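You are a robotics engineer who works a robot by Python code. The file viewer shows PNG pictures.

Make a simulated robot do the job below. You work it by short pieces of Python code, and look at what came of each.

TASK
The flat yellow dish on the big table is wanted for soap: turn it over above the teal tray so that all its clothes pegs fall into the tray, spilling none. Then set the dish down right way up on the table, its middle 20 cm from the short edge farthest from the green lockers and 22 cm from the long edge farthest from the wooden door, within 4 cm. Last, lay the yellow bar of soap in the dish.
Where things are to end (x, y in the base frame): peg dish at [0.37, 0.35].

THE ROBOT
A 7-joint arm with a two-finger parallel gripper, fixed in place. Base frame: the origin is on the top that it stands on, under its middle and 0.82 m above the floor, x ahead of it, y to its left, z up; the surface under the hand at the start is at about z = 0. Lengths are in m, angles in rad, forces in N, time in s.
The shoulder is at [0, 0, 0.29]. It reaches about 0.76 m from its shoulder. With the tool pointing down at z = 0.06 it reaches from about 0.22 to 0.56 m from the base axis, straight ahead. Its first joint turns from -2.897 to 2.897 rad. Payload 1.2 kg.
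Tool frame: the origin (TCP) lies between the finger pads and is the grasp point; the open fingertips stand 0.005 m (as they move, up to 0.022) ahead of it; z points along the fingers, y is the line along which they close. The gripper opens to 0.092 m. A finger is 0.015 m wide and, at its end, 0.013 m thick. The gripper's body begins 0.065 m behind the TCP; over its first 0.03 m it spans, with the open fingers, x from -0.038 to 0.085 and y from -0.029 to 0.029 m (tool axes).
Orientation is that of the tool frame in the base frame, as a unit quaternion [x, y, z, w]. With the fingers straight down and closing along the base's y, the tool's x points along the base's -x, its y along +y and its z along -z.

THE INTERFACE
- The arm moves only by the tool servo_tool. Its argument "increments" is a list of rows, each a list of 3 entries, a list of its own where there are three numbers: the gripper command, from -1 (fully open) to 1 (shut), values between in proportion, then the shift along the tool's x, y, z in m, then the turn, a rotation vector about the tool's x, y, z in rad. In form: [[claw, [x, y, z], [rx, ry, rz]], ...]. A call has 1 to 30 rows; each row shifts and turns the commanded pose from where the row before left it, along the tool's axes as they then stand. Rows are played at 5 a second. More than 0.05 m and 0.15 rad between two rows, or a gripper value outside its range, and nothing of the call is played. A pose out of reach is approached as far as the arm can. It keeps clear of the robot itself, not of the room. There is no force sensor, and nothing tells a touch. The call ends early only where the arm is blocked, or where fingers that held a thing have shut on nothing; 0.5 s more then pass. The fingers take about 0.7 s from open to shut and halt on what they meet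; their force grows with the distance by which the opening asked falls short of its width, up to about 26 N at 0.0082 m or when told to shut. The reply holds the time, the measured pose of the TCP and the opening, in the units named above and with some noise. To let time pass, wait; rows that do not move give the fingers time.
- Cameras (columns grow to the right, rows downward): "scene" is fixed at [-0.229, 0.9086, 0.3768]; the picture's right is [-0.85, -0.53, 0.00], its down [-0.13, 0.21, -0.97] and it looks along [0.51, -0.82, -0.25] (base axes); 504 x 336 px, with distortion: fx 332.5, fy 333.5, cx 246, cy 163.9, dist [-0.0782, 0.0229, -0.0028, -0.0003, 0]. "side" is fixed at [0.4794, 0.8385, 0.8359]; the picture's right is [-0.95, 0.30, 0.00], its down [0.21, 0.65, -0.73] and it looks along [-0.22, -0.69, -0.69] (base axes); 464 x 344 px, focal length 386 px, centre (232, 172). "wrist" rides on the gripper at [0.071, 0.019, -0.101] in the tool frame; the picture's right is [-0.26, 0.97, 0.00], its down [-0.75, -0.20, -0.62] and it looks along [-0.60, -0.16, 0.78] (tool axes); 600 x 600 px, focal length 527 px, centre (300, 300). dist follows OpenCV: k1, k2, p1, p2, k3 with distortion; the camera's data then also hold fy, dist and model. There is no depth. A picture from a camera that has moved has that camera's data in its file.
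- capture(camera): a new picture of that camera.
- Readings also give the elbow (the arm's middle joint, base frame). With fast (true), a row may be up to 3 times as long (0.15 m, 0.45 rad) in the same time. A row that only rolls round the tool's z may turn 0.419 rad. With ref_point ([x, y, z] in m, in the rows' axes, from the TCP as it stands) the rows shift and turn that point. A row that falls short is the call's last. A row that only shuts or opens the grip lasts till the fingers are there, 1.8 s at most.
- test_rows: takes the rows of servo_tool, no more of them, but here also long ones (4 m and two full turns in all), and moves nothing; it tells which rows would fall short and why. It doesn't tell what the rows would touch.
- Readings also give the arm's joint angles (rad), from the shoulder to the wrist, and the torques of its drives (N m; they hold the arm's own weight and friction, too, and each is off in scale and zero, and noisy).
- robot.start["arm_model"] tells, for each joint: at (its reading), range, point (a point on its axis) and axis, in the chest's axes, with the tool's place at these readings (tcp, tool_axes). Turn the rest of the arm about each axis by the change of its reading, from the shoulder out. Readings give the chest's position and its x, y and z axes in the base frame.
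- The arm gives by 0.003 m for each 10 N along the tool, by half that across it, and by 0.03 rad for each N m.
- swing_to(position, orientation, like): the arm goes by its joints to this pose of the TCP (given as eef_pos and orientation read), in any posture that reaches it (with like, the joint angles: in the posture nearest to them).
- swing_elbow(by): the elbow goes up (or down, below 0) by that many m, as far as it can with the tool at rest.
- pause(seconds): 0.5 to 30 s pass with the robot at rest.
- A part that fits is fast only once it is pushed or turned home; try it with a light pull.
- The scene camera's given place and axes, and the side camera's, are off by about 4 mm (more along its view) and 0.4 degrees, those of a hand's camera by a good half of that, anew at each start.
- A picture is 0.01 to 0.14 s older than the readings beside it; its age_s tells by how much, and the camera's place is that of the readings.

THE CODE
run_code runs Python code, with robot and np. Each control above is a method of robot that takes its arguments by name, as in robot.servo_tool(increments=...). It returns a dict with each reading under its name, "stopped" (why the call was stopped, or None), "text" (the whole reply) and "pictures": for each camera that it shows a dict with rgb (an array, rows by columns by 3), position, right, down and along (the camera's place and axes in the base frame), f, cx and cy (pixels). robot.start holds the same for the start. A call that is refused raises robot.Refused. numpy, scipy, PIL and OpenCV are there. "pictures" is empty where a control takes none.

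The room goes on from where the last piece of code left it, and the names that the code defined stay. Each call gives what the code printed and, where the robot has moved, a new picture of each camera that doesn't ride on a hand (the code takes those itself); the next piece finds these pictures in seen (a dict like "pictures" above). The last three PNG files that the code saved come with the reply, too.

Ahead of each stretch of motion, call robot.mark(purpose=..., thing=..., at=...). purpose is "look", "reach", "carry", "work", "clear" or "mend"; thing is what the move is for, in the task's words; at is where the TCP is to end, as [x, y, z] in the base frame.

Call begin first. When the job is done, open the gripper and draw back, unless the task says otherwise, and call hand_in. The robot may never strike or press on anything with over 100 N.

Request:
begin()

```text
The code runs in /workdir/runs/start0.
time_s: 0.0
eef_pos: [0.0491, 0.2675, 0.4331]
orientation: [0.0, 1.0, 0.001, 0.0]
gripper_width: 0.0919
joint angles: [-1.377, -0.086, 0.016, 1.592, 0.023, 1.635, 1.37]
joint torques: [-0.04, -4.18, -0.02, -3.71, -0.01, 0.01, -0.03]
elbow: [-0.0006, 0.0054, 0.5819]
chest position: [-0.0, -0.0001, 0.2895]
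chest axes: [[1.0, 0.0, 0.0], [0.0, 1.0, 0.0], [0.0, 0.0, 1.0]]
at 0 s; pictures: scene, side
```

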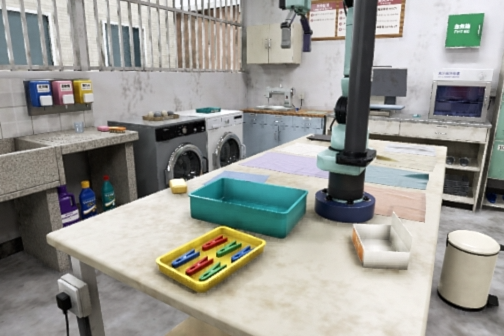

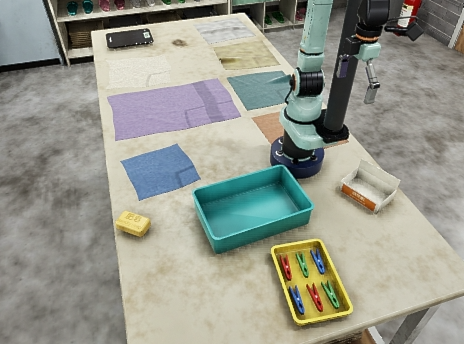

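```python
import cv2, json
from PIL import Image
print(robot.start['text'])
print(robot.start.keys())
print(robot.start['arm_model'])
P={}
for c in ['scene','side','wrist']:
    r=robot.capture(camera=c)
    p=r['pictures'][c]; P[c]=p
    print(c,{k:v for k,v in p.items() if k!='rgb'})
    s=3 if c!='wrist' else 2
    Image.fromarray(p['rgb']).resize((p['rgb'].shape[1]*s,p['rgb'].shape[0]*s),Image.LANCZOS).save(c+'.png')
```

```text
time_s: 0.0
eef_pos: [0.0491, 0.2675, 0.4331]
orientation: [0.0, 1.0, 0.001, 0.0]
gripper_width: 0.0919
joint angles: [-1.377, -0.086, 0.016, 1.592, 0.023, 1.635, 1.37]
joint torques: [-0.04, -4.18, -0.02, -3.71, -0.01, 0.01, -0.03]
elbow: [-0.0006, 0.0054, 0.5819]
chest position: [-0.0, -0.0001, 0.2895]
chest axes: [[1.0, 0.0, 0.0], [0.0, 1.0, 0.0], [0.0, 0.0, 1.0]]
dict_keys(['stopped', 'text', 'time_s', 'eef_pos', 'orientation', 'gripper_width', 'joint angles', 'joint torques', 'elbow', 'chest position', 'chest axes', 'pictures', 'arm_model'])
{'at': [-1.37637, -0.08587, 0.01623, 1.59226, 0.02199, 1.6352, 1.37061], 'range': [[-2.86234, 2.86234], [-1.46608, 2.05949], [-2.56563, 2.56563], [0.03491, 2.56563], [-1.46608, 1.46608], [-2.00713, 2.00713], [-3.00197, 3.00197]], 'point': [[0.0, 0.0, -0.1], [0.0, 0.0, 0.0], [-0.0014, -0.0073, 0.0867], [0.0005, 0.005, 0.2915], [0.0383, 0.2153, 0.3354], [0.049, 0.2681, 0.3389], [0.049, 0.2681, 0.2689]], 'axis': [[0.0, 0.0, -1.0], [-0.9811, 0.1933, 0.0], [-0.0166, -0.0841, 0.9963], [-0.9841, 0.1774, -0.0014], [0.0128, 0.0631, -0.9979], [-0.98, 0.1989, 0.0], [0.0, 0.0, -1.0]], 'slides': [False, False, False, False, False, False, False], 'tcp': [0.049, 0.2681, 0.1429], 'tool_axes': [[-1.0, 0.0, 0.0], [0.0, 1.0, 0.0], [0.0, 0.0, -1.0]]}
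scene {'position': array([-0.229 ,  0.9086,  0.3768]), 'right': array([-0.8472, -0.5312,  0.    ]), 'down': array([-0.1341,  0.2139, -0.9676]), 'along': array([ 0.514 , -0.8198, -0.2525]), 'f': 332.5, 'cx': 246.0, 'cy': 163.9, 'fy': 333.5, 'dist': array([-0.0782,  0.0229, -0.0028, -0.0003,  0.    ]), 'model': 'radial', 'age_s': 0.111}
side {'position': array([0.4794, 0.8385, 0.8359]), 'right': array([-0.9525,  0.3045,  0.    ]), 'down': array([ 0.2086,  0.6526, -0.7284]), 'along': array([-0.2218, -0.6938, -0.6852]), 'f': 386.0, 'cx': 232.0, 'cy': 172.0, 'age_s': 0.074}
wrist {'position': array([-0.0236,  0.2872,  0.5342]), 'right': array([ 2.628e-01,  9.649e-01, -8.000e-04]), 'down': array([ 0.753 , -0.2046,  0.6254]), 'along': array([ 0.6033, -0.1649, -0.7803]), 'f': 526.8, 'cx': 300.0, 'cy': 300.0, 'age_s': 0.027}
at 0 s; pictures: scene.png, side.png, wrist.png
```

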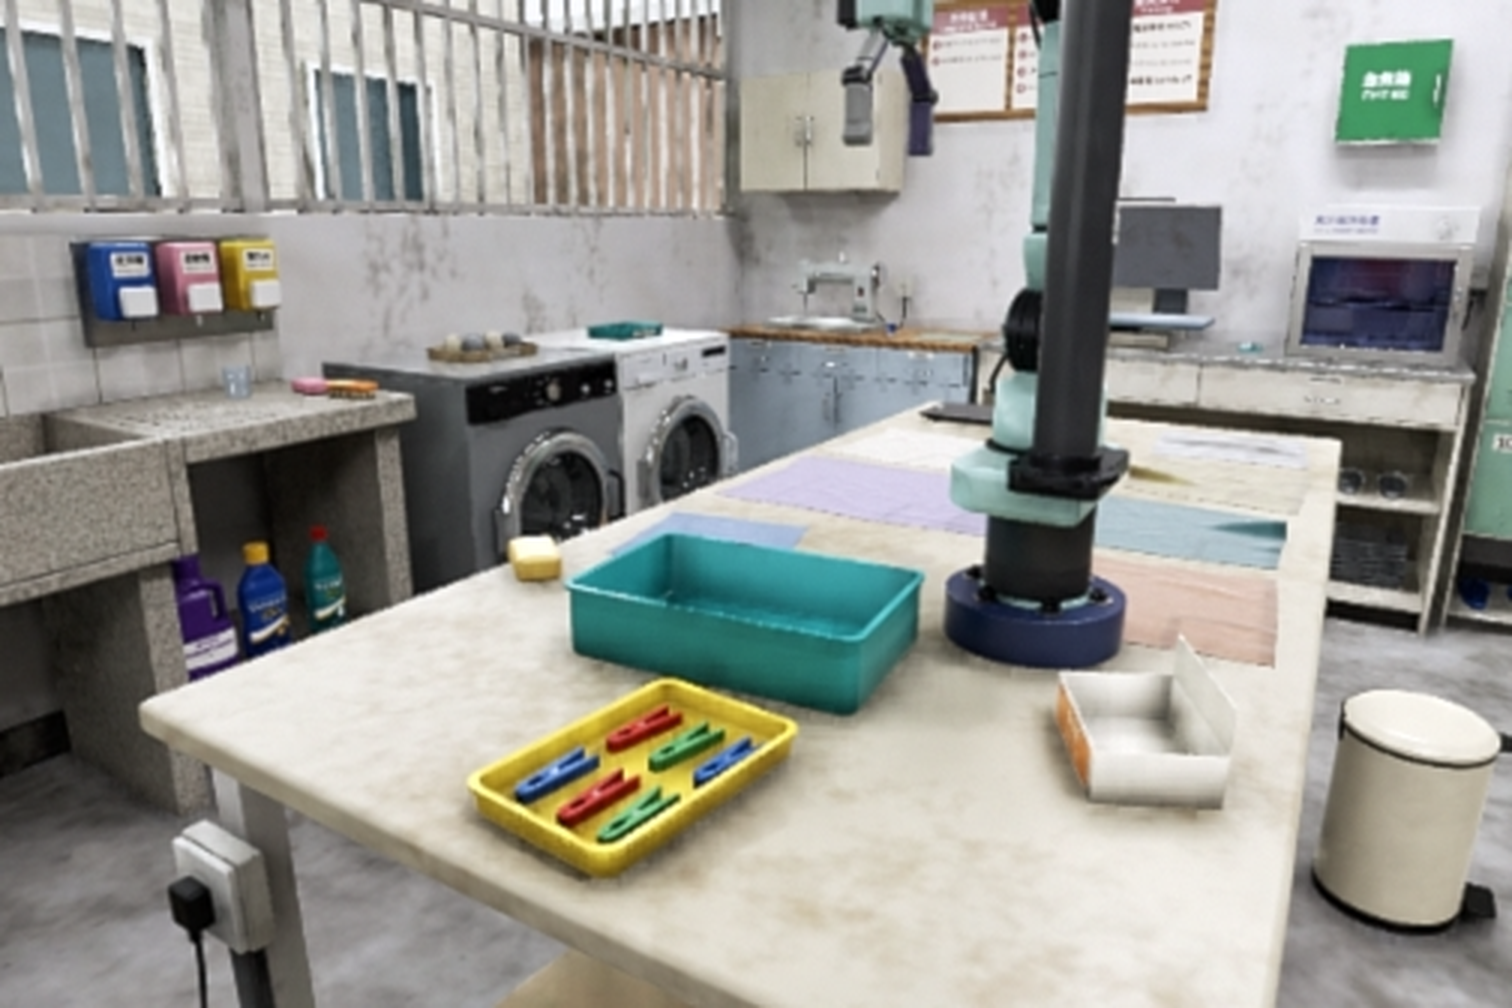

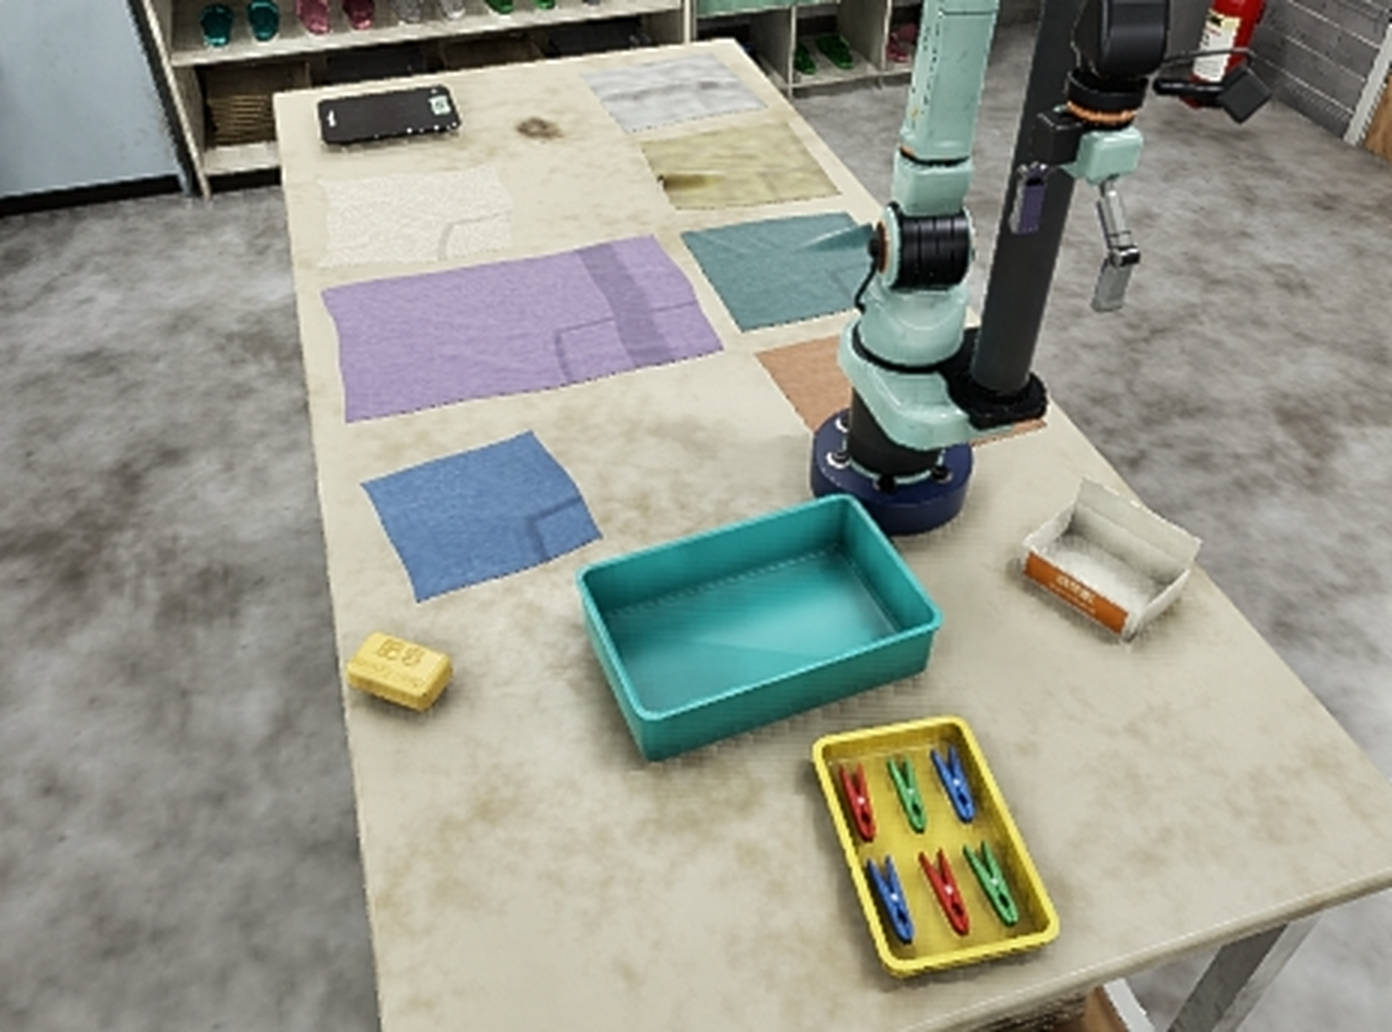

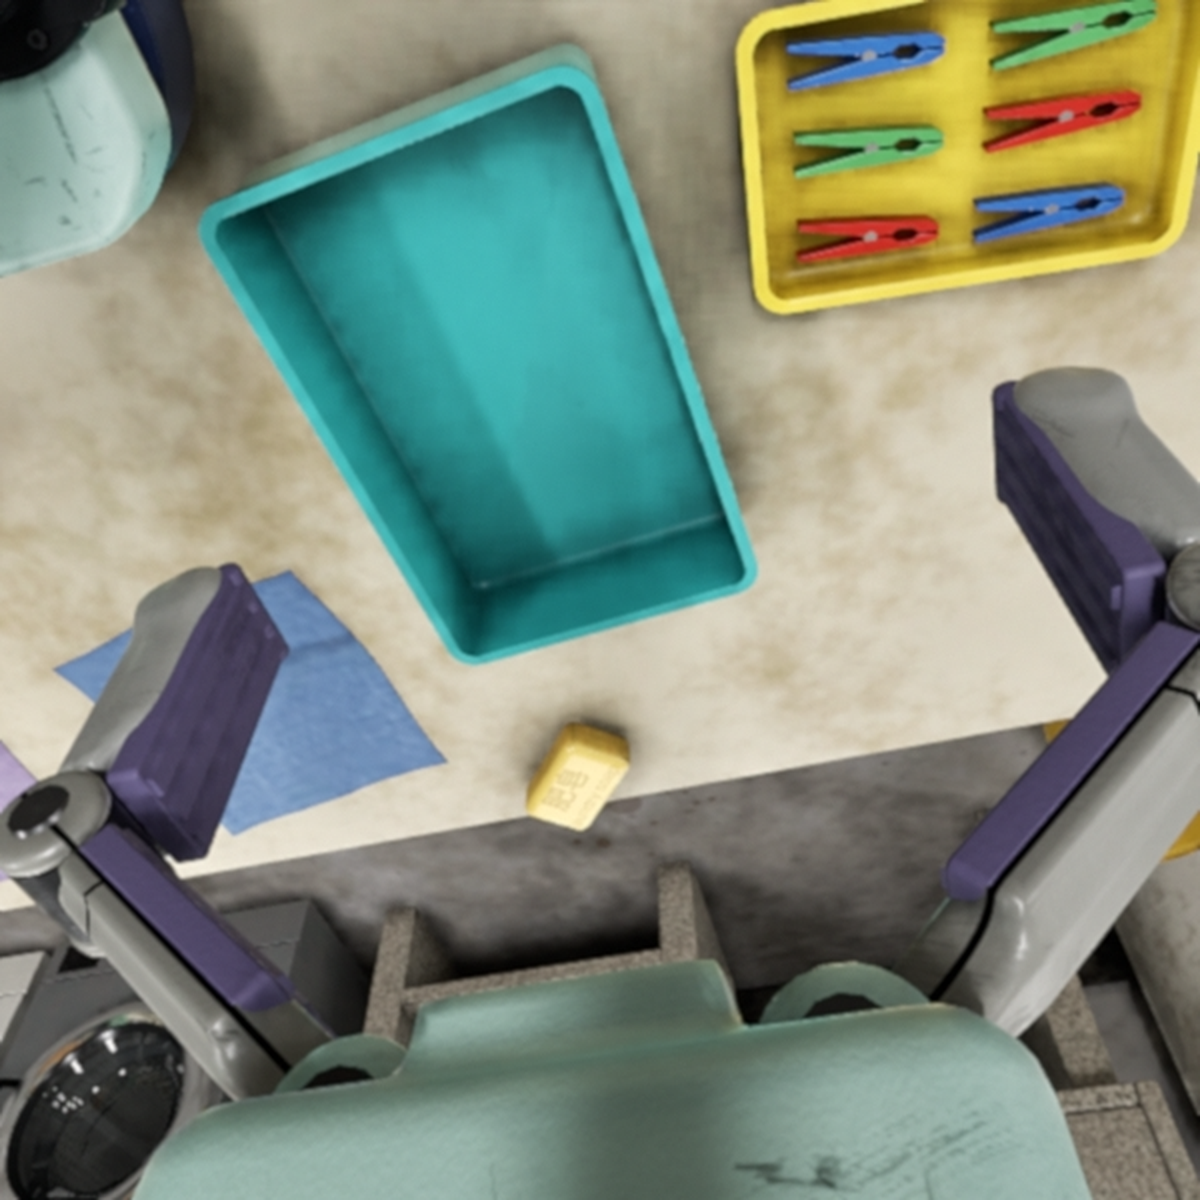

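```python
from scipy.spatial.transform import Rotation as R
from scipy.optimize import least_squares
np.set_printoptions(precision=4,suppress=True,linewidth=160)
def ray(p,u,v):
    fy=p.get('fy',p['f'])
    if 'dist' in p:
        K=np.array([[p['f'],0,p['cx']],[0,fy,p['cy']],[0,0,1.]])
        x,y=cv2.undistortPoints(np.array([[[u,v]]],float),K,np.array(p['dist'],float))[0,0]
    else: x,y=(u-p['cx'])/p['f'],(v-p['cy'])/fy
    d=x*np.array(p['right'])+y*np.array(p['down'])+np.array(p['along'])
    return np.array(p['position']),d/np.linalg.norm(d)
def onz(p,u,v,z=0):
    o,d=ray(p,u,v); return o+d*(z-o[2])/d[2]
def proj(p,X):
    X=np.atleast_2d(X)-np.array(p['position'])
    x=X@np.array(p['right']);y=X@np.array(p['down']);z=X@np.array(p['along'])
    x=x/z;y=y/z
    if 'dist' in p:
        k1,k2,p1,p2,k3=p['dist'];r2=x*x+y*y;f=1+k1*r2+k2*r2**2+k3*r2**3
        x,y=x*f+2*p1*x*y+p2*(r2+2*x*x),y*f+p1*(r2+2*y*y)+2*p2*x*y
    return np.c_[p['f']*x+p['cx'],p.get('fy',p['f'])*y+p['cy']]
def tri(obs):
    A=np.zeros((3,3));b=np.zeros(3)
    rs=[ray(*o) for o in obs]
    for o,d in rs:
        M=np.eye(3)-np.outer(d,d);A+=M;b+=M@o
    X=np.linalg.solve(A,b)
    return X,[round(float(np.linalg.norm(np.cross(X-o,d))),4) for o,d in rs]
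def crop(p,box,s,name,grid=10):
    im=Image.fromarray(p['rgb']).crop(box).resize(((box[2]-box[0])*s,(box[3]-box[1])*s),Image.BICUBIC)
    im.save(name)
crop(P['scene'],(140,160,320,300),8,'a.png')
crop(P['side'],(255,225,370,335),11,'b.png')
crop(P['wrist'],(350,0,600,180),6,'c.png')
S=lambda u,v:(P['scene'],u/3,v/3); D=lambda u,v:(P['side'],u/3,v/3); W=lambda u,v:(P['wrist'],u/2,v/2)
print('dish',tri([S(668,676),D(810,742),W(757,316)]))
print('dish',tri([S(802,723),D(965,713),W(735,15)]))
print('dish',tri([S(465,780),D(888,980),W(1183,252)]))
print('dish',tri([S(603,860),D(1065,935)]))
print('tray',tri([S(565,583),D(640,722),W(760,585)]))
print('tray',tri([S(668,530),D(575,570),W(460,668)]))
print('tray',tri([S(928,570),D(850,492),W(195,215)]))
print('tray',tri([S(858,640),D(947,622),W(590,58)]))
print('soap',tri([S(534,545),D(400,660),W(578,785)]))
print('pillar',tri([S(1066,455),D(1000,385)]))
for uv in [(140,705),(935,402),(1340,440),(1280,1000),(680,975)]: print('table scene',onz(*S(*uv)))
for uv in [(275,93),(735,38),(380,1030),(1392,780),(1392,865),(900,1025)]: print('table side',onz(*D(*uv)))
```

```text
dish (array([0.2117, 0.3092, 0.0268]), [0.0028, 0.0043, 0.0038])
dish (array([0.0761, 0.3247, 0.0299]), [0.0052, 0.0045, 0.0054])
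dish (array([0.2334, 0.5151, 0.0255]), [0.0044, 0.0063, 0.0029])
dish (array([0.0978, 0.5326, 0.0309]), [0.0002, 0.0002])
tray (array([0.3486, 0.2793, 0.0711]), [0.0022, 0.0025, 0.0015])
tray (array([0.3613, 0.0995, 0.0739]), [0.003, 0.0022, 0.0031])
tray (array([0.0805, 0.0807, 0.0765]), [0.0028, 0.002, 0.0028])
tray (array([0.0662, 0.2611, 0.075 ]), [0.0024, 0.0025, 0.0027])
soap (array([0.529 , 0.1235, 0.033 ]), [0.0055, 0.0004, 0.0053])
pillar (array([-0.0407,  0.1171,  0.2047]), [0.0011, 0.0011])
table scene [0.5853 0.5498 0.    ]
table scene [ 0.586 -1.24   0.   ]
table scene [-0.2375 -1.254   0.    ]
table scene [-0.2477  0.414   0.    ]
table scene [0.0279 0.5565 0.    ]
table side [ 0.5757 -1.2414 -0.    ]
table side [-0.2597 -1.233   0.    ]
table side [0.5877 0.4347 0.    ]
table side [-0.2539  0.483   0.    ]
table side [-0.1964  0.5483 -0.    ]
table side [0.2317 0.5447 0.    ]
at 0 s; pictures: a.png, b.png, c.png
```

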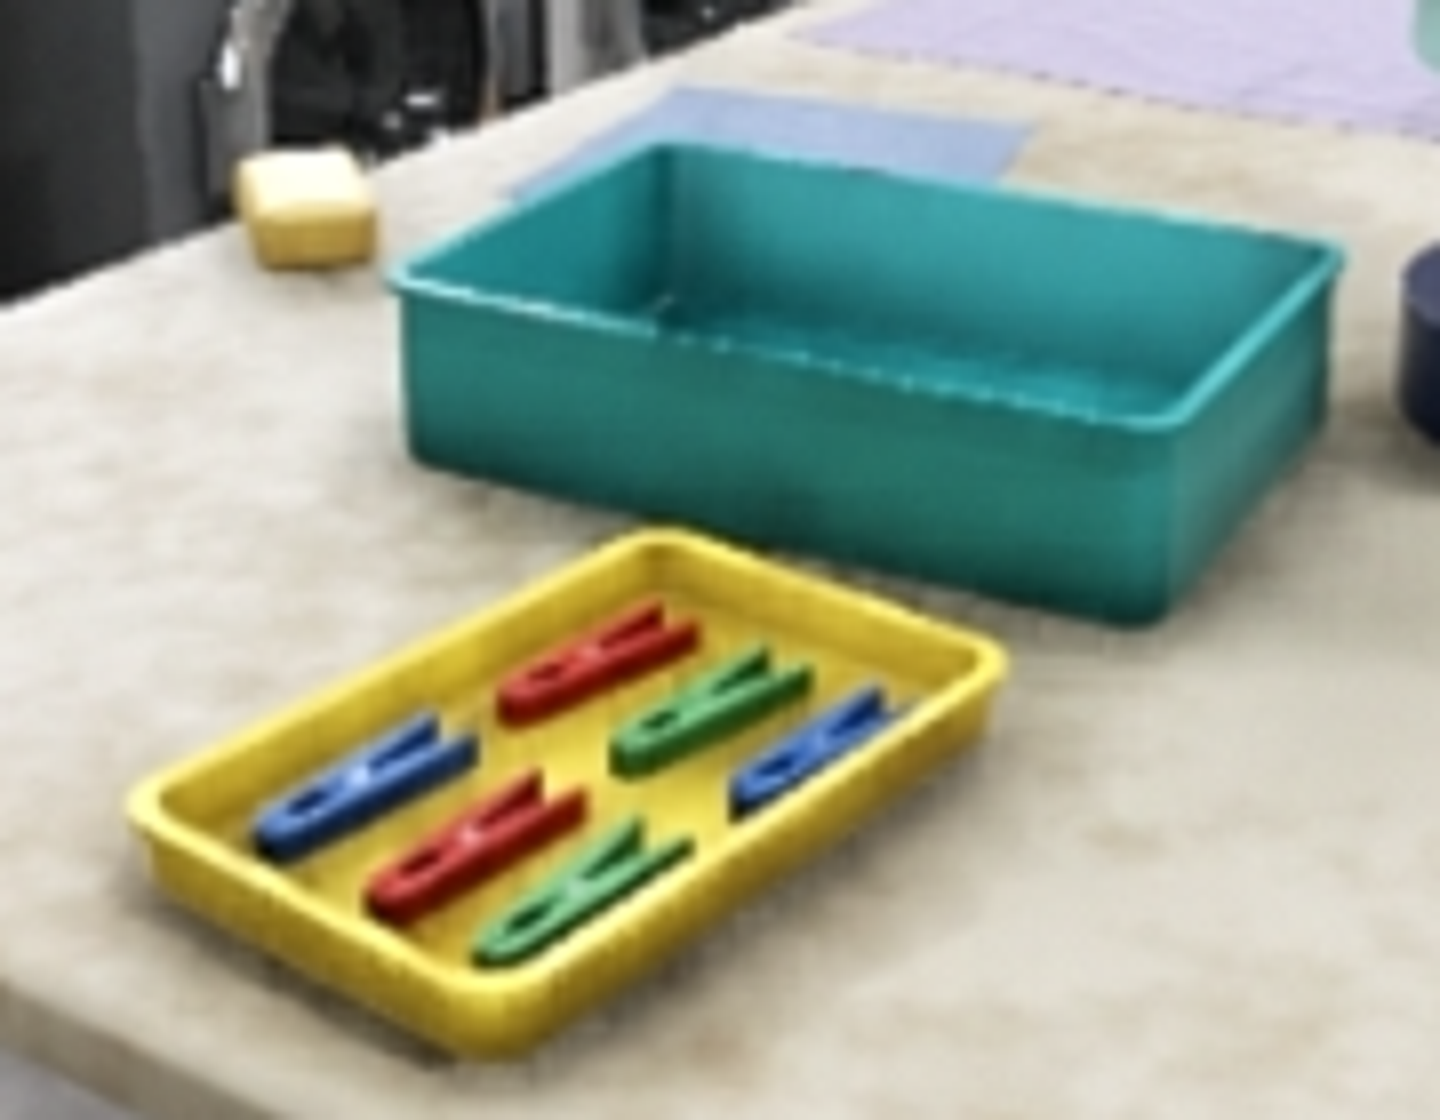

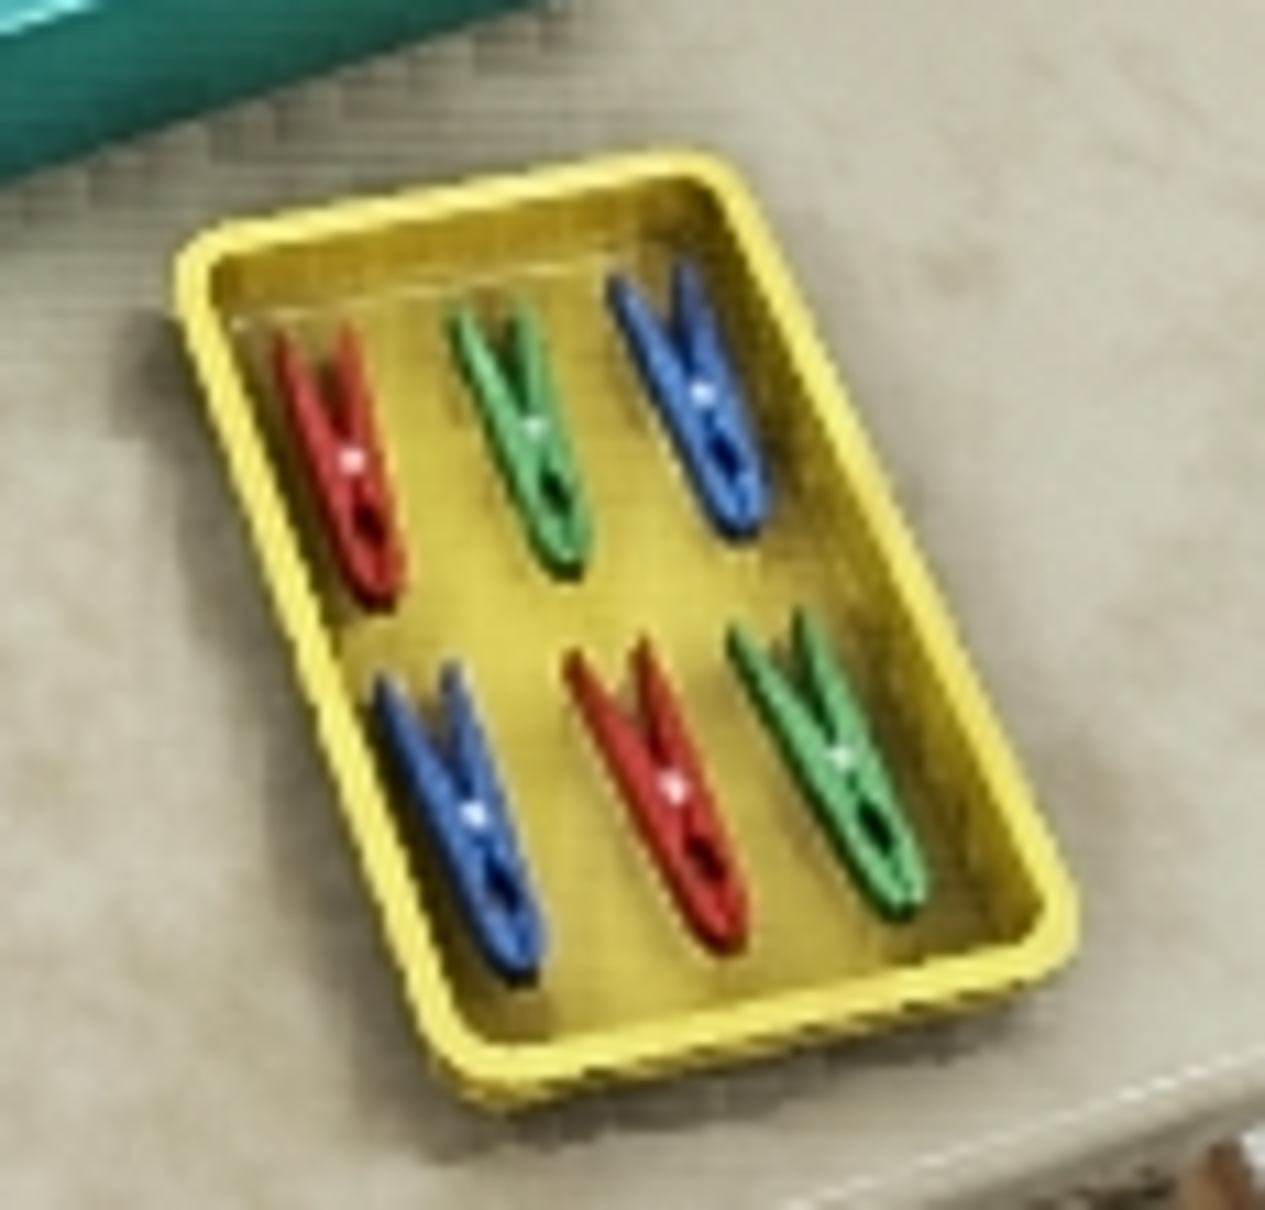

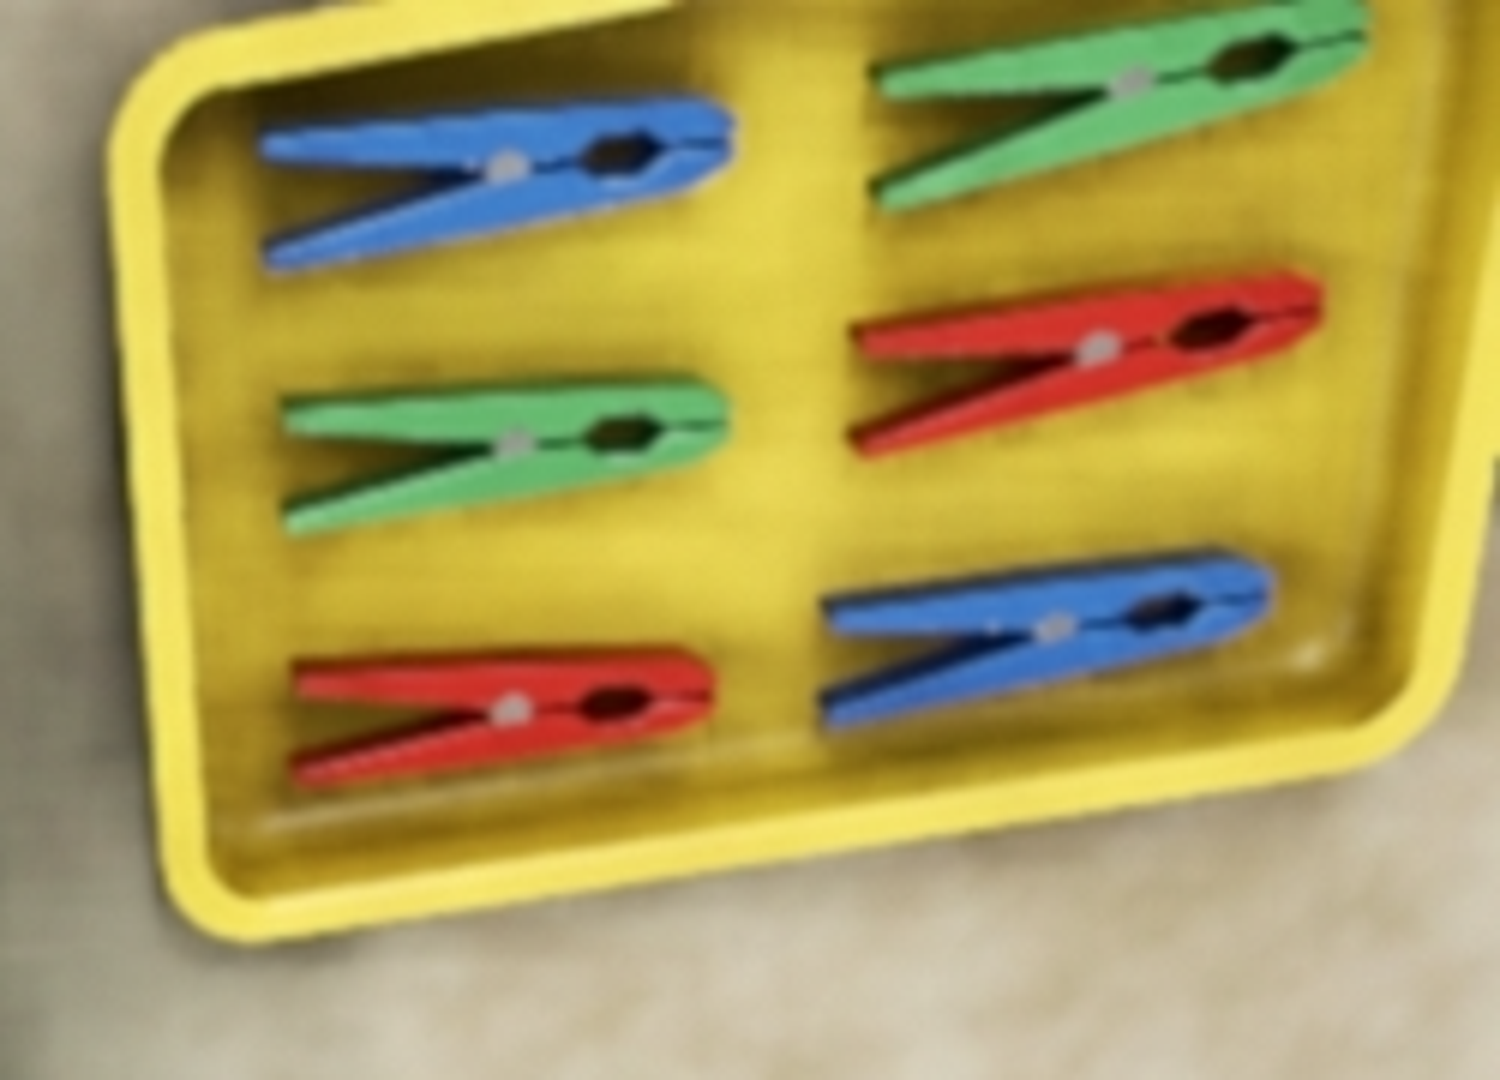

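```python
def rect(p,x0,x1,y0,y1,z,res=0.0003,step=0.02):
    xs=np.arange(x0,x1,res);ys=np.arange(y1,y0,-res)
    X,Y=np.meshgrid(xs,ys)
    uv=proj(p,np.c_[X.ravel(),Y.ravel(),np.full(X.size,z)])-0.5
    im=cv2.remap(p['rgb'],uv[:,0].reshape(X.shape).astype('f4'),uv[:,1].reshape(X.shape).astype('f4'),cv2.INTER_CUBIC)
    ov=im.copy()
    for x in np.arange(np.ceil(x0/step)*step,x1,step):
        u=int(round((x-x0)/res));cv2.line(ov,(u,0),(u,im.shape[0]),(0,0,0),1);cv2.putText(im,'%.2f'%x,(u+2,12),0,0.4,(255,0,255),1);cv2.putText(ov,'%.2f'%x,(u+2,12),0,0.4,(255,0,255),1)
    for y in np.arange(np.ceil(y0/step)*step,y1,step):
        v=int(round((y1-y)/res));cv2.line(ov,(0,v),(im.shape[1],v),(0,0,0),1);cv2.putText(im,'%.2f'%y,(2,v-2),0,0.4,(255,0,255),1);cv2.putText(ov,'%.2f'%y,(2,v-2),0,0.4,(255,0,255),1)
    return cv2.addWeighted(im,0.7,ov,0.3,0)
Image.fromarray(np.hstack([rect(P[c],0.05,0.26,0.29,0.56,0.027,0.00035) for c in P])).save('a.png')
Image.fromarray(np.vstack([rect(P[c],0.04,0.62,0.05,0.31,0.074,0.0006) for c in P])).save('b.png')
Image.fromarray(np.hstack([rect(P[c],0.46,0.60,0.05,0.2,0.03,0.00025) for c in P])).save('c.png')
```

```text
at 0 s; pictures: a.png, b.png, c.png
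```

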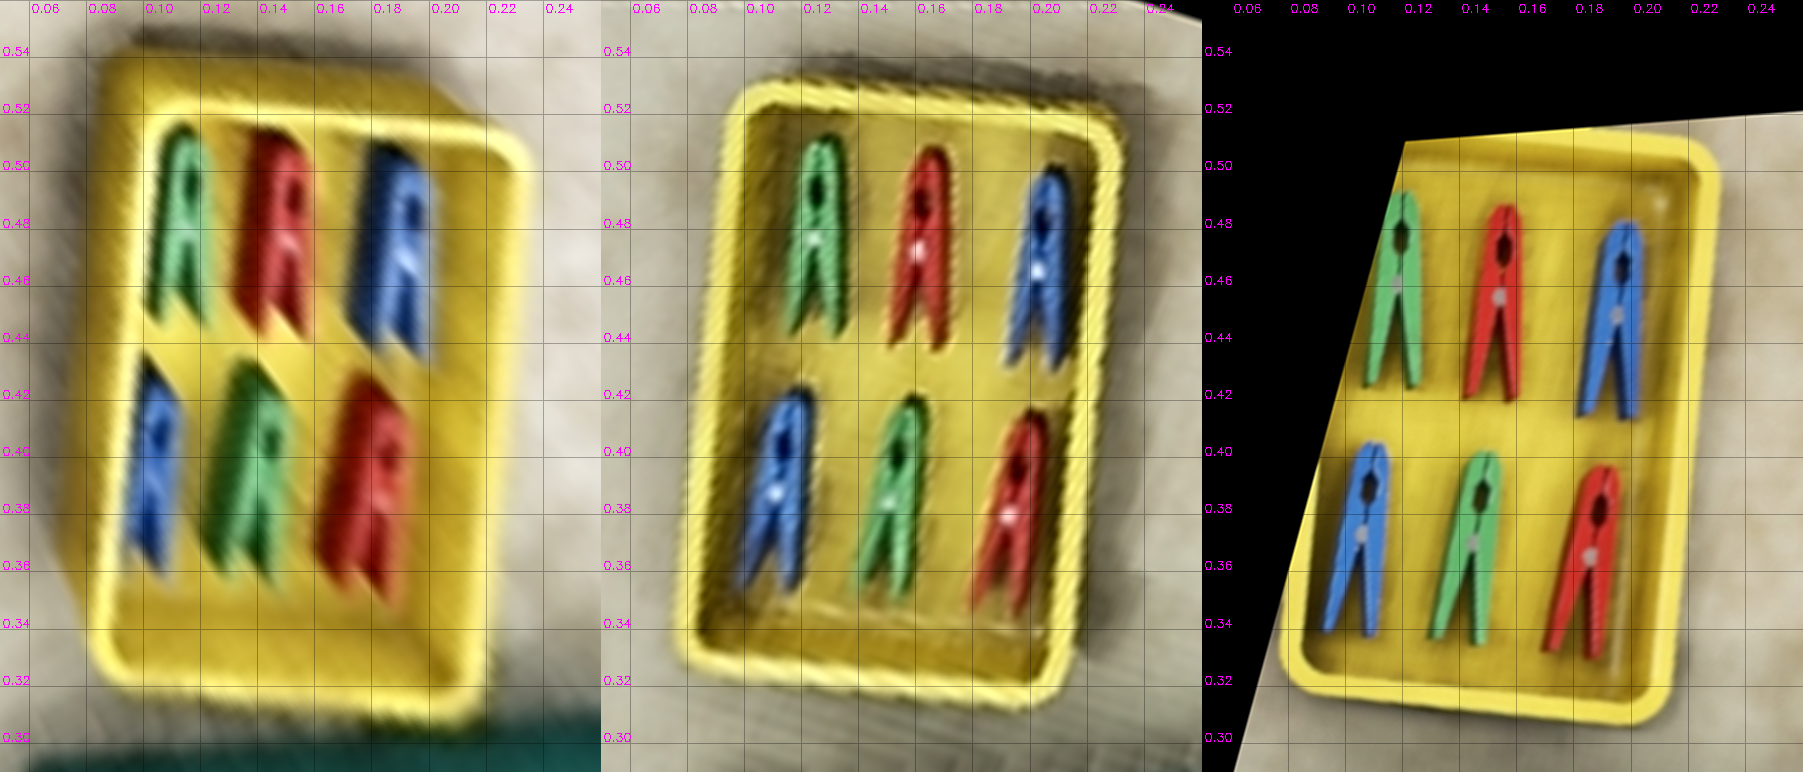

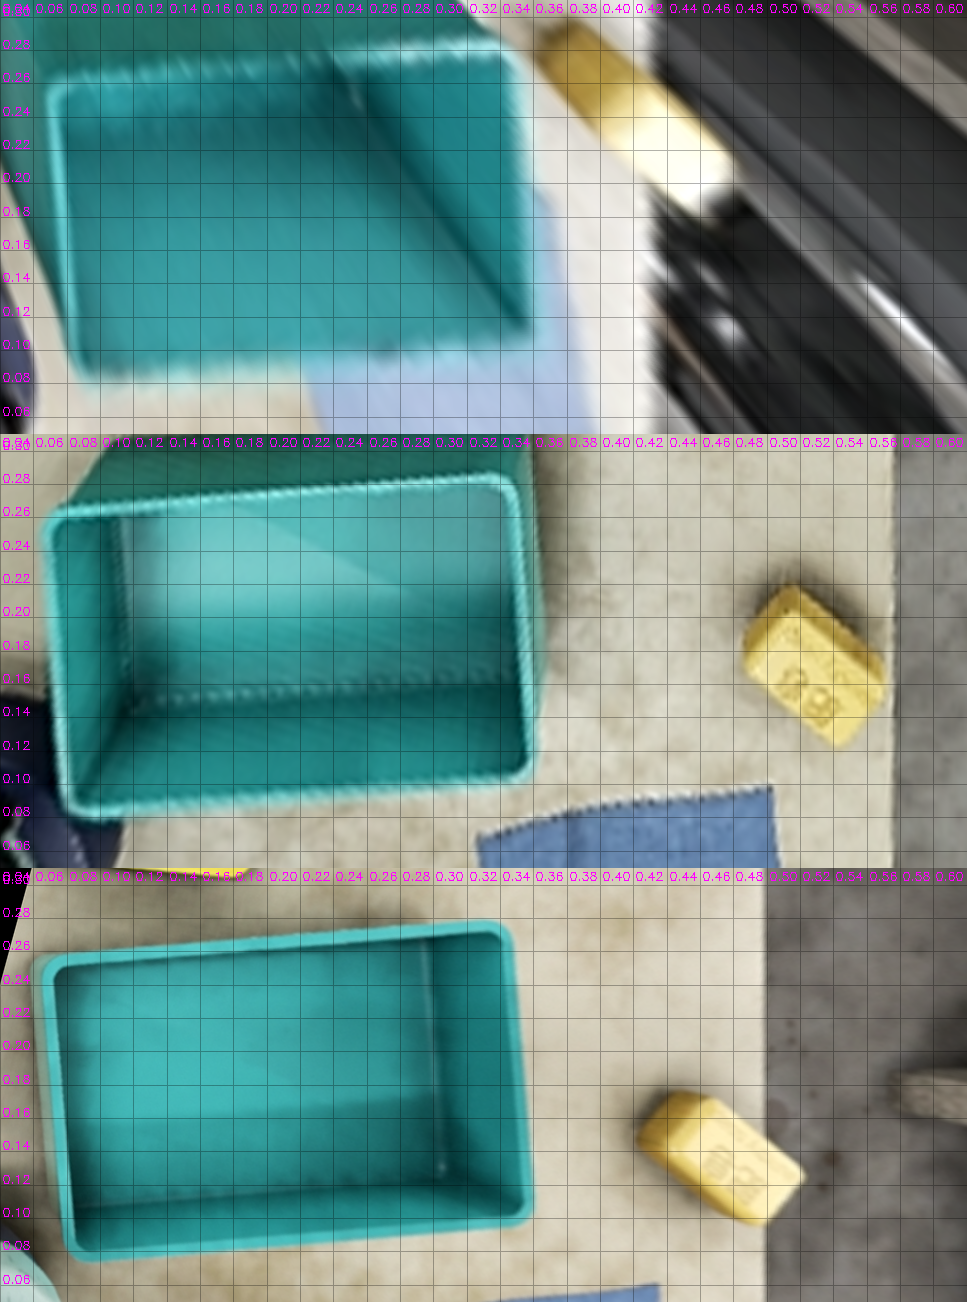

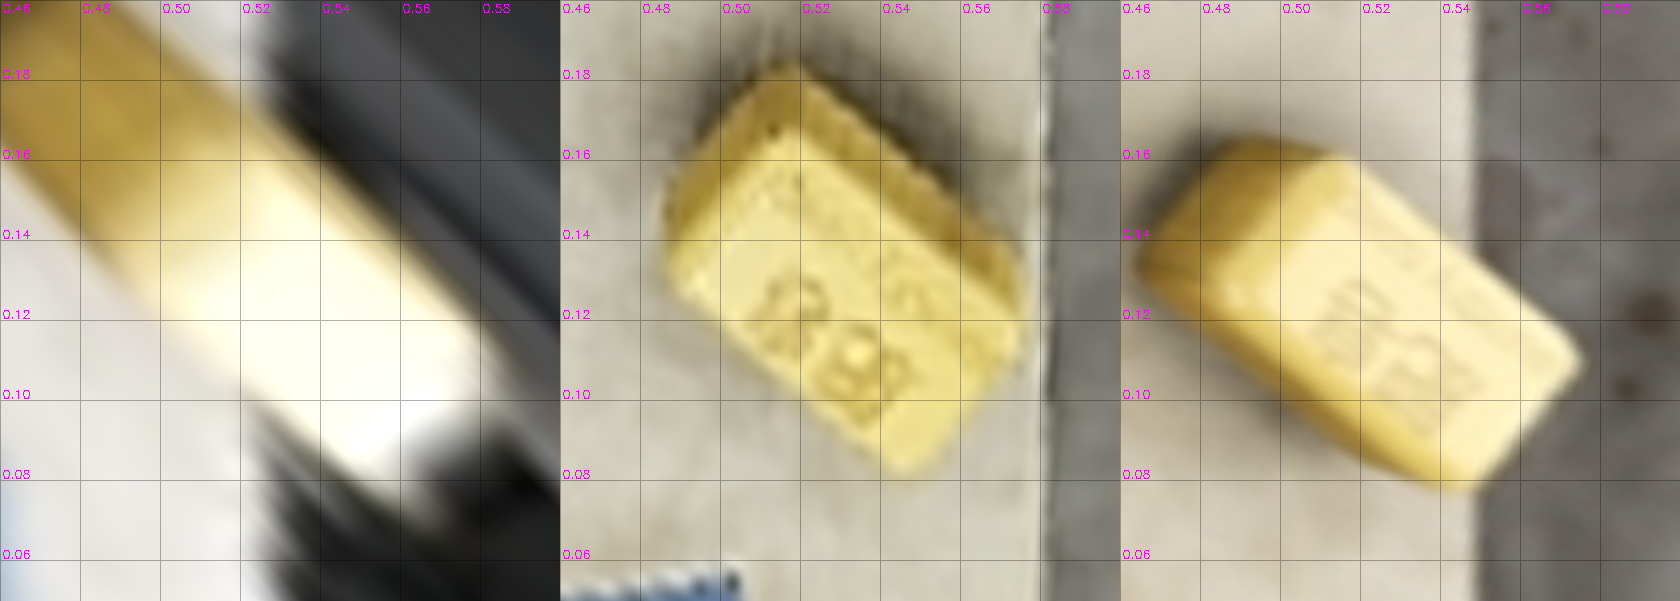

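```python
AM=robot.start['arm_model']
q0=np.array(AM['at']);rng=np.array(AM['range']);PT=np.array(AM['point']);AX=np.array(AM['axis']);AX=AX/np.linalg.norm(AX,axis=1)[:,None]
CH=np.array([0,0,0.29])
def rod(a,t):
    K=np.array([[0,-a[2],a[1]],[a[2],0,-a[0]],[-a[1],a[0],0]]);return np.eye(3)+np.sin(t)*K+(1-np.cos(t))*K@K
def fk(q,pts=False):
    Rm=np.eye(3);t=np.zeros(3);ps=[];axs=[]
    for i in range(7):
        ps.append(Rm@PT[i]+t+CH);axs.append(Rm@AX[i])
        Ri=rod(AX[i],q[i]-q0[i]);t=t+Rm@(PT[i]-Ri@PT[i]);Rm=Rm@Ri
    p=Rm@np.array(AM['tcp'])+t+CH;M=Rm@np.array(AM['tool_axes']).T
    return (p,M,np.array(ps),np.array(axs)) if pts else (p,M)
def ik(p,M,q,n=80):
    q=q.copy();mid=rng.mean(1);hw=(rng[:,1]-rng[:,0])/2
    for it in range(n):
        pp,MM,ps,axs=fk(q,True)
        e=np.r_[p-pp,0.2*R.from_matrix(M@MM.T).as_rotvec()]
        J=np.vstack([np.cross(axs,pp-ps).T,0.2*axs.T])
        Jp=J.T@np.linalg.inv(J@J.T+1e-4*np.eye(6))
        g=-0.3*((q-mid)/hw)**7/hw if it<n-20 else np.zeros(7)
        dq=Jp@e+(np.eye(7)-Jp@J)@g
        dq*=min(1,0.2/(np.abs(dq).max()+1e-9))
        q=np.clip(q+dq,rng[:,0],rng[:,1])
    return q,np.linalg.norm(e)
rad=np.radians
def Rz(d):return R.from_euler('z',d,degrees=True).as_matrix()
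def Ry(d):return R.from_euler('y',d,degrees=True).as_matrix()
def Rx(d):return R.from_euler('x',d,degrees=True).as_matrix()
# dish frame: x long axis (to the pouring end), y to gripped side, z up, origin bottom middle
def grasp(t,camtop):
    z=np.array([np.sin(rad(t)),0,-np.cos(rad(t))]);x=np.array([np.cos(rad(t)),0,np.sin(rad(t))])*(1 if camtop else -1)
    return np.c_[x,np.cross(z,x),z]
LIP=np.array([0.1025,0,0.027]);G=np.array([0,0.065,0.027])
def lip_pose(lip,yaw,tilt,MG,G=G):
    Md=Rz(yaw)@Ry(tilt);return np.array(lip)+Md@(G-LIP),Md@MG
def dish_pose(c,yaw,MG,G=G,tilt=0):
    Md=Rz(yaw)@Ry(tilt);return np.array(c)+Md@G,Md@MG
for t,ct in [(30,False),(48,True)]:
    MG=grasp(t,ct);q=q0.copy()
    if ct:q[6]=-2.8
    path=[('grasp',dish_pose([.155,.417,0],84,MG)),('lift',dish_pose([.155,.417,0.11],84,MG)),('mid',dish_pose([.16,.3,0.12],44,MG))]
    for tl,x,z in [(0,.26,.14),(20,.24,.1),(40,.2,.07),(60,.18,.06),(80,.17,.055),(100,.16,.055),(110,.15,.06),(120,.14,.07),(130,.13,.09),(140,.12,.11),(150,.12,.13),(165,.12,.18)]:
        path.append((tl,lip_pose([x,.177,z],4,tl,MG)))
    print(t,ct)
    for n,(p,M) in path:
        q,e=ik(p,M,q);ps=fk(q,True)[2]
        if n==0:qk=q.copy()
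        print(n,p.round(3),q.round(2),round(e,4),'elbow',ps[3].round(2),'wrist',ps[5].round(2))
    p,M=dish_pose([.372,.362,0],-5,MG);q,e=ik(p,M,qk);print('place',p,q.round(2),e)
```

```text
30 False
grasp [0.09  0.424 0.027] [-1.14  0.9   0.24  2.02  0.08 -0.28 -0.22] 0.0 elbow [0.1  0.23 0.45] wrist [0.08 0.33 0.2 ]
lift [0.09  0.424 0.137] [-1.1   0.55  0.29  2.08  0.07  0.01 -0.18] 0.0 elbow [0.07 0.16 0.52] wrist [0.08 0.33 0.31]
mid [0.115 0.347 0.147] [-1.21  0.42  0.33  2.3   0.47  0.02  0.61] 0.0 elbow [0.04 0.14 0.54] wrist [0.04 0.28 0.32]
0 [0.153 0.235 0.14 ] [-1.2   0.36  0.29  2.5   0.63  0.16  1.25] 0.0 elbow [0.04 0.12 0.55] wrist [0.06 0.23 0.31]
20 [0.139 0.235 0.135] [-0.97  0.3   0.25  2.4   0.25  0.36  1.04] 0.0 elbow [0.06 0.1  0.56] wrist [0.11 0.23 0.33]
40 [0.117 0.236 0.136] [-0.8   0.36  0.21  2.3  -0.08  0.6   0.98] 0.0 elbow [0.09 0.1  0.55] wrist [0.15 0.24 0.33]
60 [0.124 0.238 0.149] [-0.61  0.52  0.19  2.09 -0.4   0.9   1.  ] 0.0 elbow [0.14 0.1  0.53] wrist [0.22 0.25 0.32]
80 [0.148 0.241 0.156] [-0.36  0.81  0.35  1.8  -0.7   1.22  1.21] 0.0 elbow [0.21 0.09 0.47] wrist [0.3  0.25 0.28]
100 [0.173 0.243 0.156] [-0.08  1.27  0.8   1.5  -0.65  1.61  1.45] 0.0 elbow [0.28 0.04 0.36] wrist [0.36 0.26 0.22]
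110 [0.18  0.244 0.156] [-0.03  1.44  0.97  1.41 -0.32  1.75  1.27] 0.0 elbow [0.29 0.03 0.31] wrist [0.37 0.26 0.19]
120 [0.187 0.245 0.159] [-0.03  1.55  1.06  1.32 -0.01  1.87  1.07] 0.0 elbow [0.29 0.03 0.28] wrist [0.38 0.26 0.16]
130 [0.191 0.246 0.169] [-0.03  1.67  1.16  1.25  0.14  1.97  1.03] 0.0 elbow [0.29 0.03 0.25] wrist [0.38 0.26 0.13]
140 [0.194 0.247 0.176] [-0.01  1.8   1.28  1.22  0.22  2.01  1.09] 0.0045 elbow [0.28 0.03 0.22] wrist [0.38 0.26 0.11]
150 [0.204 0.248 0.181] [0.   1.97 1.45 1.16 0.25 2.01 1.26] 0.0177 elbow [0.27 0.03 0.17] wrist [0.37 0.26 0.08]
165 [0.214 0.249 0.207] [0.01 2.06 1.62 1.2  0.58 2.01 1.14] 0.0196 elbow [0.26 0.03 0.16] wrist [0.36 0.26 0.08]
place [0.3777 0.4268 0.027 ] [-1.06  1.34 -0.02  0.88  0.57  0.62  0.74] 1.9142310070542254e-16
48 True
grasp [0.09  0.424 0.027] [-2.16  1.52 -1.16  2.13 -0.96 -0.99 -2.83] 0.0 elbow [-0.14  0.26  0.29] wrist [0.08 0.28 0.16]
lift [0.09  0.424 0.137] [-2.2   1.28 -1.48  2.25 -1.28 -0.67 -3.  ] 0.0161 elbow [-0.14  0.24  0.37] wrist [0.08 0.28 0.27]
mid [0.115 0.347 0.147] [-2.61  1.31 -1.53  2.45 -0.65 -0.35 -2.11] 0.0 elbow [-0.23  0.17  0.36] wrist [0.01 0.25 0.28]
0 [0.153 0.235 0.14 ] [-2.63  1.16 -1.35  2.54 -0.27  0.09 -1.59] 0.0 elbow [-0.22  0.16  0.4 ] wrist [0.01 0.22 0.27]
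20 [0.139 0.235 0.135] [-2.39  0.71 -1.24  2.5  -0.21  0.18 -1.85] 0.0 elbow [-0.12  0.15  0.5 ] wrist [0.05 0.23 0.31]
40 [0.117 0.236 0.136] [-2.06  0.46 -1.05  2.42 -0.3   0.38 -2.  ] 0.0 elbow [-0.04  0.14  0.54] wrist [0.09 0.23 0.33]
60 [0.124 0.238 0.149] [-1.65  0.51 -0.95  2.24 -0.69  0.65 -2.06] 0.0 elbow [0.01 0.16 0.54] wrist [0.16 0.24 0.34]
80 [0.148 0.241 0.156] [-0.98  0.61 -0.42  1.96 -0.92  0.94 -1.96] 0.0 elbow [0.11 0.15 0.51] wrist [0.25 0.25 0.32]
100 [0.173 0.243 0.156] [-0.34  0.91  0.33  1.65 -0.88  1.32 -1.77] 0.0 elbow [0.23 0.09 0.45] wrist [0.33 0.25 0.28]
110 [0.18  0.244 0.156] [-0.16  1.13  0.63  1.52 -0.8   1.53 -1.66] 0.0 elbow [0.27 0.06 0.39] wrist [0.35 0.26 0.25]
120 [0.187 0.245 0.159] [-0.06  1.33  0.88  1.42 -0.55  1.7  -1.72] 0.0 elbow [0.28 0.04 0.34] wrist [0.37 0.26 0.22]
130 [0.191 0.246 0.169] [-0.02  1.47  1.04  1.35 -0.24  1.82 -1.88] 0.0 elbow [0.29 0.03 0.3 ] wrist [0.38 0.26 0.2 ]
140 [0.194 0.247 0.176] [-0.01  1.59  1.15  1.29 -0.03  1.91 -1.96] 0.0 elbow [0.29 0.03 0.27] wrist [0.39 0.26 0.17]
150 [0.204 0.248 0.181] [-0.02  1.72  1.26  1.19  0.09  2.01 -1.96] 0.003 elbow [0.28 0.03 0.24] wrist [0.4  0.26 0.14]
165 [0.214 0.249 0.207] [ 0.01  1.93  1.52  1.17  0.23  2.01 -1.79] 0.0142 elbow [0.27 0.03 0.19] wrist [0.39 0.26 0.12]
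place [0.3777 0.4268 0.027 ] [-1.51  1.55 -1.01  1.05 -0.2   0.55 -1.47] 1.3846211513316625e-16
at 0 s; pictures: none, as the robot has not moved
```

```python
CMD=[np.array([0.049,0.268,0.433]),np.diag([-1.,1,-1])]
def to_rows(poses,start=None):
    p,M=start or CMD;rows=[]
    for pp,MM,g in poses:
        rows.append([float(g),(M.T@(pp-p)).tolist(),R.from_matrix(M.T@MM).as_rotvec().tolist()]);p,M=pp,MM
    return rows
MG=grasp(30,False);G=np.array([-0.01,0.065,0.027])
path=[dish_pose([.155,.417,0.06],84,MG,G),dish_pose([.155,.417,0],84,MG,G),dish_pose([.155,.417,0.11],84,MG,G),dish_pose([.19,.3,0.12],44,MG,G)]
POUR=[(5,.29,.13,4),(20,.25,.1,4),(40,.21,.07,4),(60,.18,.06,4),(80,.17,.055,4),(100,.16,.055,4),(110,.155,.06,4),(120,.15,.08,4),(130,.145,.11,0),(140,.14,.145,-6),(150,.14,.18,-12),(160,.14,.215,-18),(170,.14,.25,-24)]
for tl,x,z,yw in POUR: path.append(lip_pose([x,.177,z],yw,tl,MG,G))
r=robot.test_rows(increments=to_rows([(p,M,0) for p,M in path]));print(r['text']);print(r.keys())
q=q0.copy()
for p,M in path:
    q,e=ik(p,M,q);ps=fk(q,True)[2];print(p.round(3),q.round(2),round(e,4),'elbow',ps[3].round(2),'wrist',ps[5].round(2))
crop(P['side'],(325,0,435,110),10,'a.png')
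Image.fromarray(np.hstack([rect(P[c],0.06,0.18,0.34,0.5,0.013,0.0002,0.01) for c in ['side','wrist']])).save('b.png')
for v in [(0,0,0),(0.071,0.019,-0.101),(0.101,0.027,-0.106),(0.087,0.023,-0.088),(0,0.046,0.005),(0,-0.046,0.005)]:
    print(v,(proj(P['side'],CMD[0]+CMD[1]@np.array(v))-[325,0])*10)
```

```text
would fall short: row 1, 2, 3, 4, 5, 6, 7 (row 1: the arm would meet the robot's body; short by 0.353 m and 1.431 rad; another posture of the arm reaches the last pose)
dict_keys(['stopped', 'text', 'would fall short', 'pictures'])
[0.089 0.414 0.087] [-1.09  0.69  0.3   2.11  0.09 -0.16 -0.2 ] 0.0 elbow [0.09 0.19 0.5 ] wrist [0.08 0.32 0.26]
[0.089 0.414 0.027] [-1.1   0.89  0.28  2.06  0.1  -0.31 -0.24] 0.0 elbow [0.1  0.22 0.45] wrist [0.08 0.32 0.2 ]
[0.089 0.414 0.137] [-1.06  0.53  0.33  2.12  0.09 -0.01 -0.18] 0.0 elbow [0.08 0.15 0.53] wrist [0.08 0.32 0.31]
[0.138 0.34  0.147] [-1.11  0.41  0.34  2.31  0.43 -0.01  0.53] 0.0 elbow [0.05 0.13 0.54] wrist [0.07 0.27 0.32]
[0.174 0.234 0.14 ] [-1.04  0.34  0.29  2.45  0.52  0.18  1.09] 0.0 elbow [0.06 0.11 0.55] wrist [0.09 0.23 0.32]
[0.14  0.234 0.138] [-0.92  0.29  0.3   2.4   0.26  0.37  1.03] 0.0 elbow [0.06 0.09 0.56] wrist [0.11 0.23 0.33]
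[0.119 0.236 0.142] [-0.75  0.34  0.26  2.29 -0.06  0.62  0.97] 0.0 elbow [0.09 0.09 0.55] wrist [0.15 0.24 0.34]
[0.119 0.238 0.157] [-0.57  0.49  0.25  2.1  -0.39  0.92  1.02] 0.0 elbow [0.13 0.09 0.53] wrist [0.22 0.24 0.33]
[0.146 0.24  0.166] [-0.33  0.79  0.39  1.81 -0.69  1.24  1.23] 0.0 elbow [0.21 0.08 0.47] wrist [0.3  0.25 0.29]
[0.175 0.243 0.166] [-0.06  1.26  0.84  1.5  -0.62  1.63  1.46] 0.0 elbow [0.28 0.04 0.36] wrist [0.36 0.26 0.23]
[0.189 0.245 0.166] [-0.02  1.43  1.    1.38 -0.25  1.79  1.24] 0.0 elbow [0.29 0.03 0.31] wrist [0.38 0.26 0.2 ]
[0.202 0.246 0.177] [-0.03  1.54  1.11  1.26  0.03  1.93  1.08] 0.0 elbow [0.29 0.03 0.29] wrist [0.4  0.26 0.18]
[0.217 0.242 0.196] [0.04 1.67 1.27 1.22 0.16 1.99 1.13] 0.0 elbow [0.29 0.02 0.25] wrist [0.41 0.24 0.16]
[0.233 0.233 0.217] [0.14 1.79 1.44 1.25 0.33 1.96 1.14] 0.0 elbow [ 0.28 -0.01  0.22] wrist [0.42 0.21 0.15]
[0.249 0.22  0.236] [0.22 1.89 1.57 1.28 0.62 1.93 0.99] 0.0 elbow [ 0.28 -0.03  0.2 ] wrist [0.41 0.19 0.14]
[0.261 0.206 0.253] [0.27 1.97 1.69 1.31 1.01 1.92 0.7 ] 0.0 elbow [ 0.27 -0.04  0.18] wrist [0.4  0.16 0.13]
[0.268 0.191 0.27 ] [0.3  2.   1.7  1.36 1.44 2.01 0.24] 0.0 elbow [ 0.26 -0.05  0.17] wrist [0.38 0.14 0.12]
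(0, 0, 0) [[258.3629 871.7961]]
(0.071, 0.019, -0.101) [[775.7949 372.5758]]
(0.101, 0.027, -0.106) [[952.8673 342.2328]]
(0.087, 0.023, -0.088) [[841.9756 438.4398]]
(0, 0.046, 0.005) [[ 377.3608 1014.9495]]
(0, -0.046, 0.005) [[138.6834 782.2946]]
at 0 s; pictures: scene, side, a.png, b.png
```

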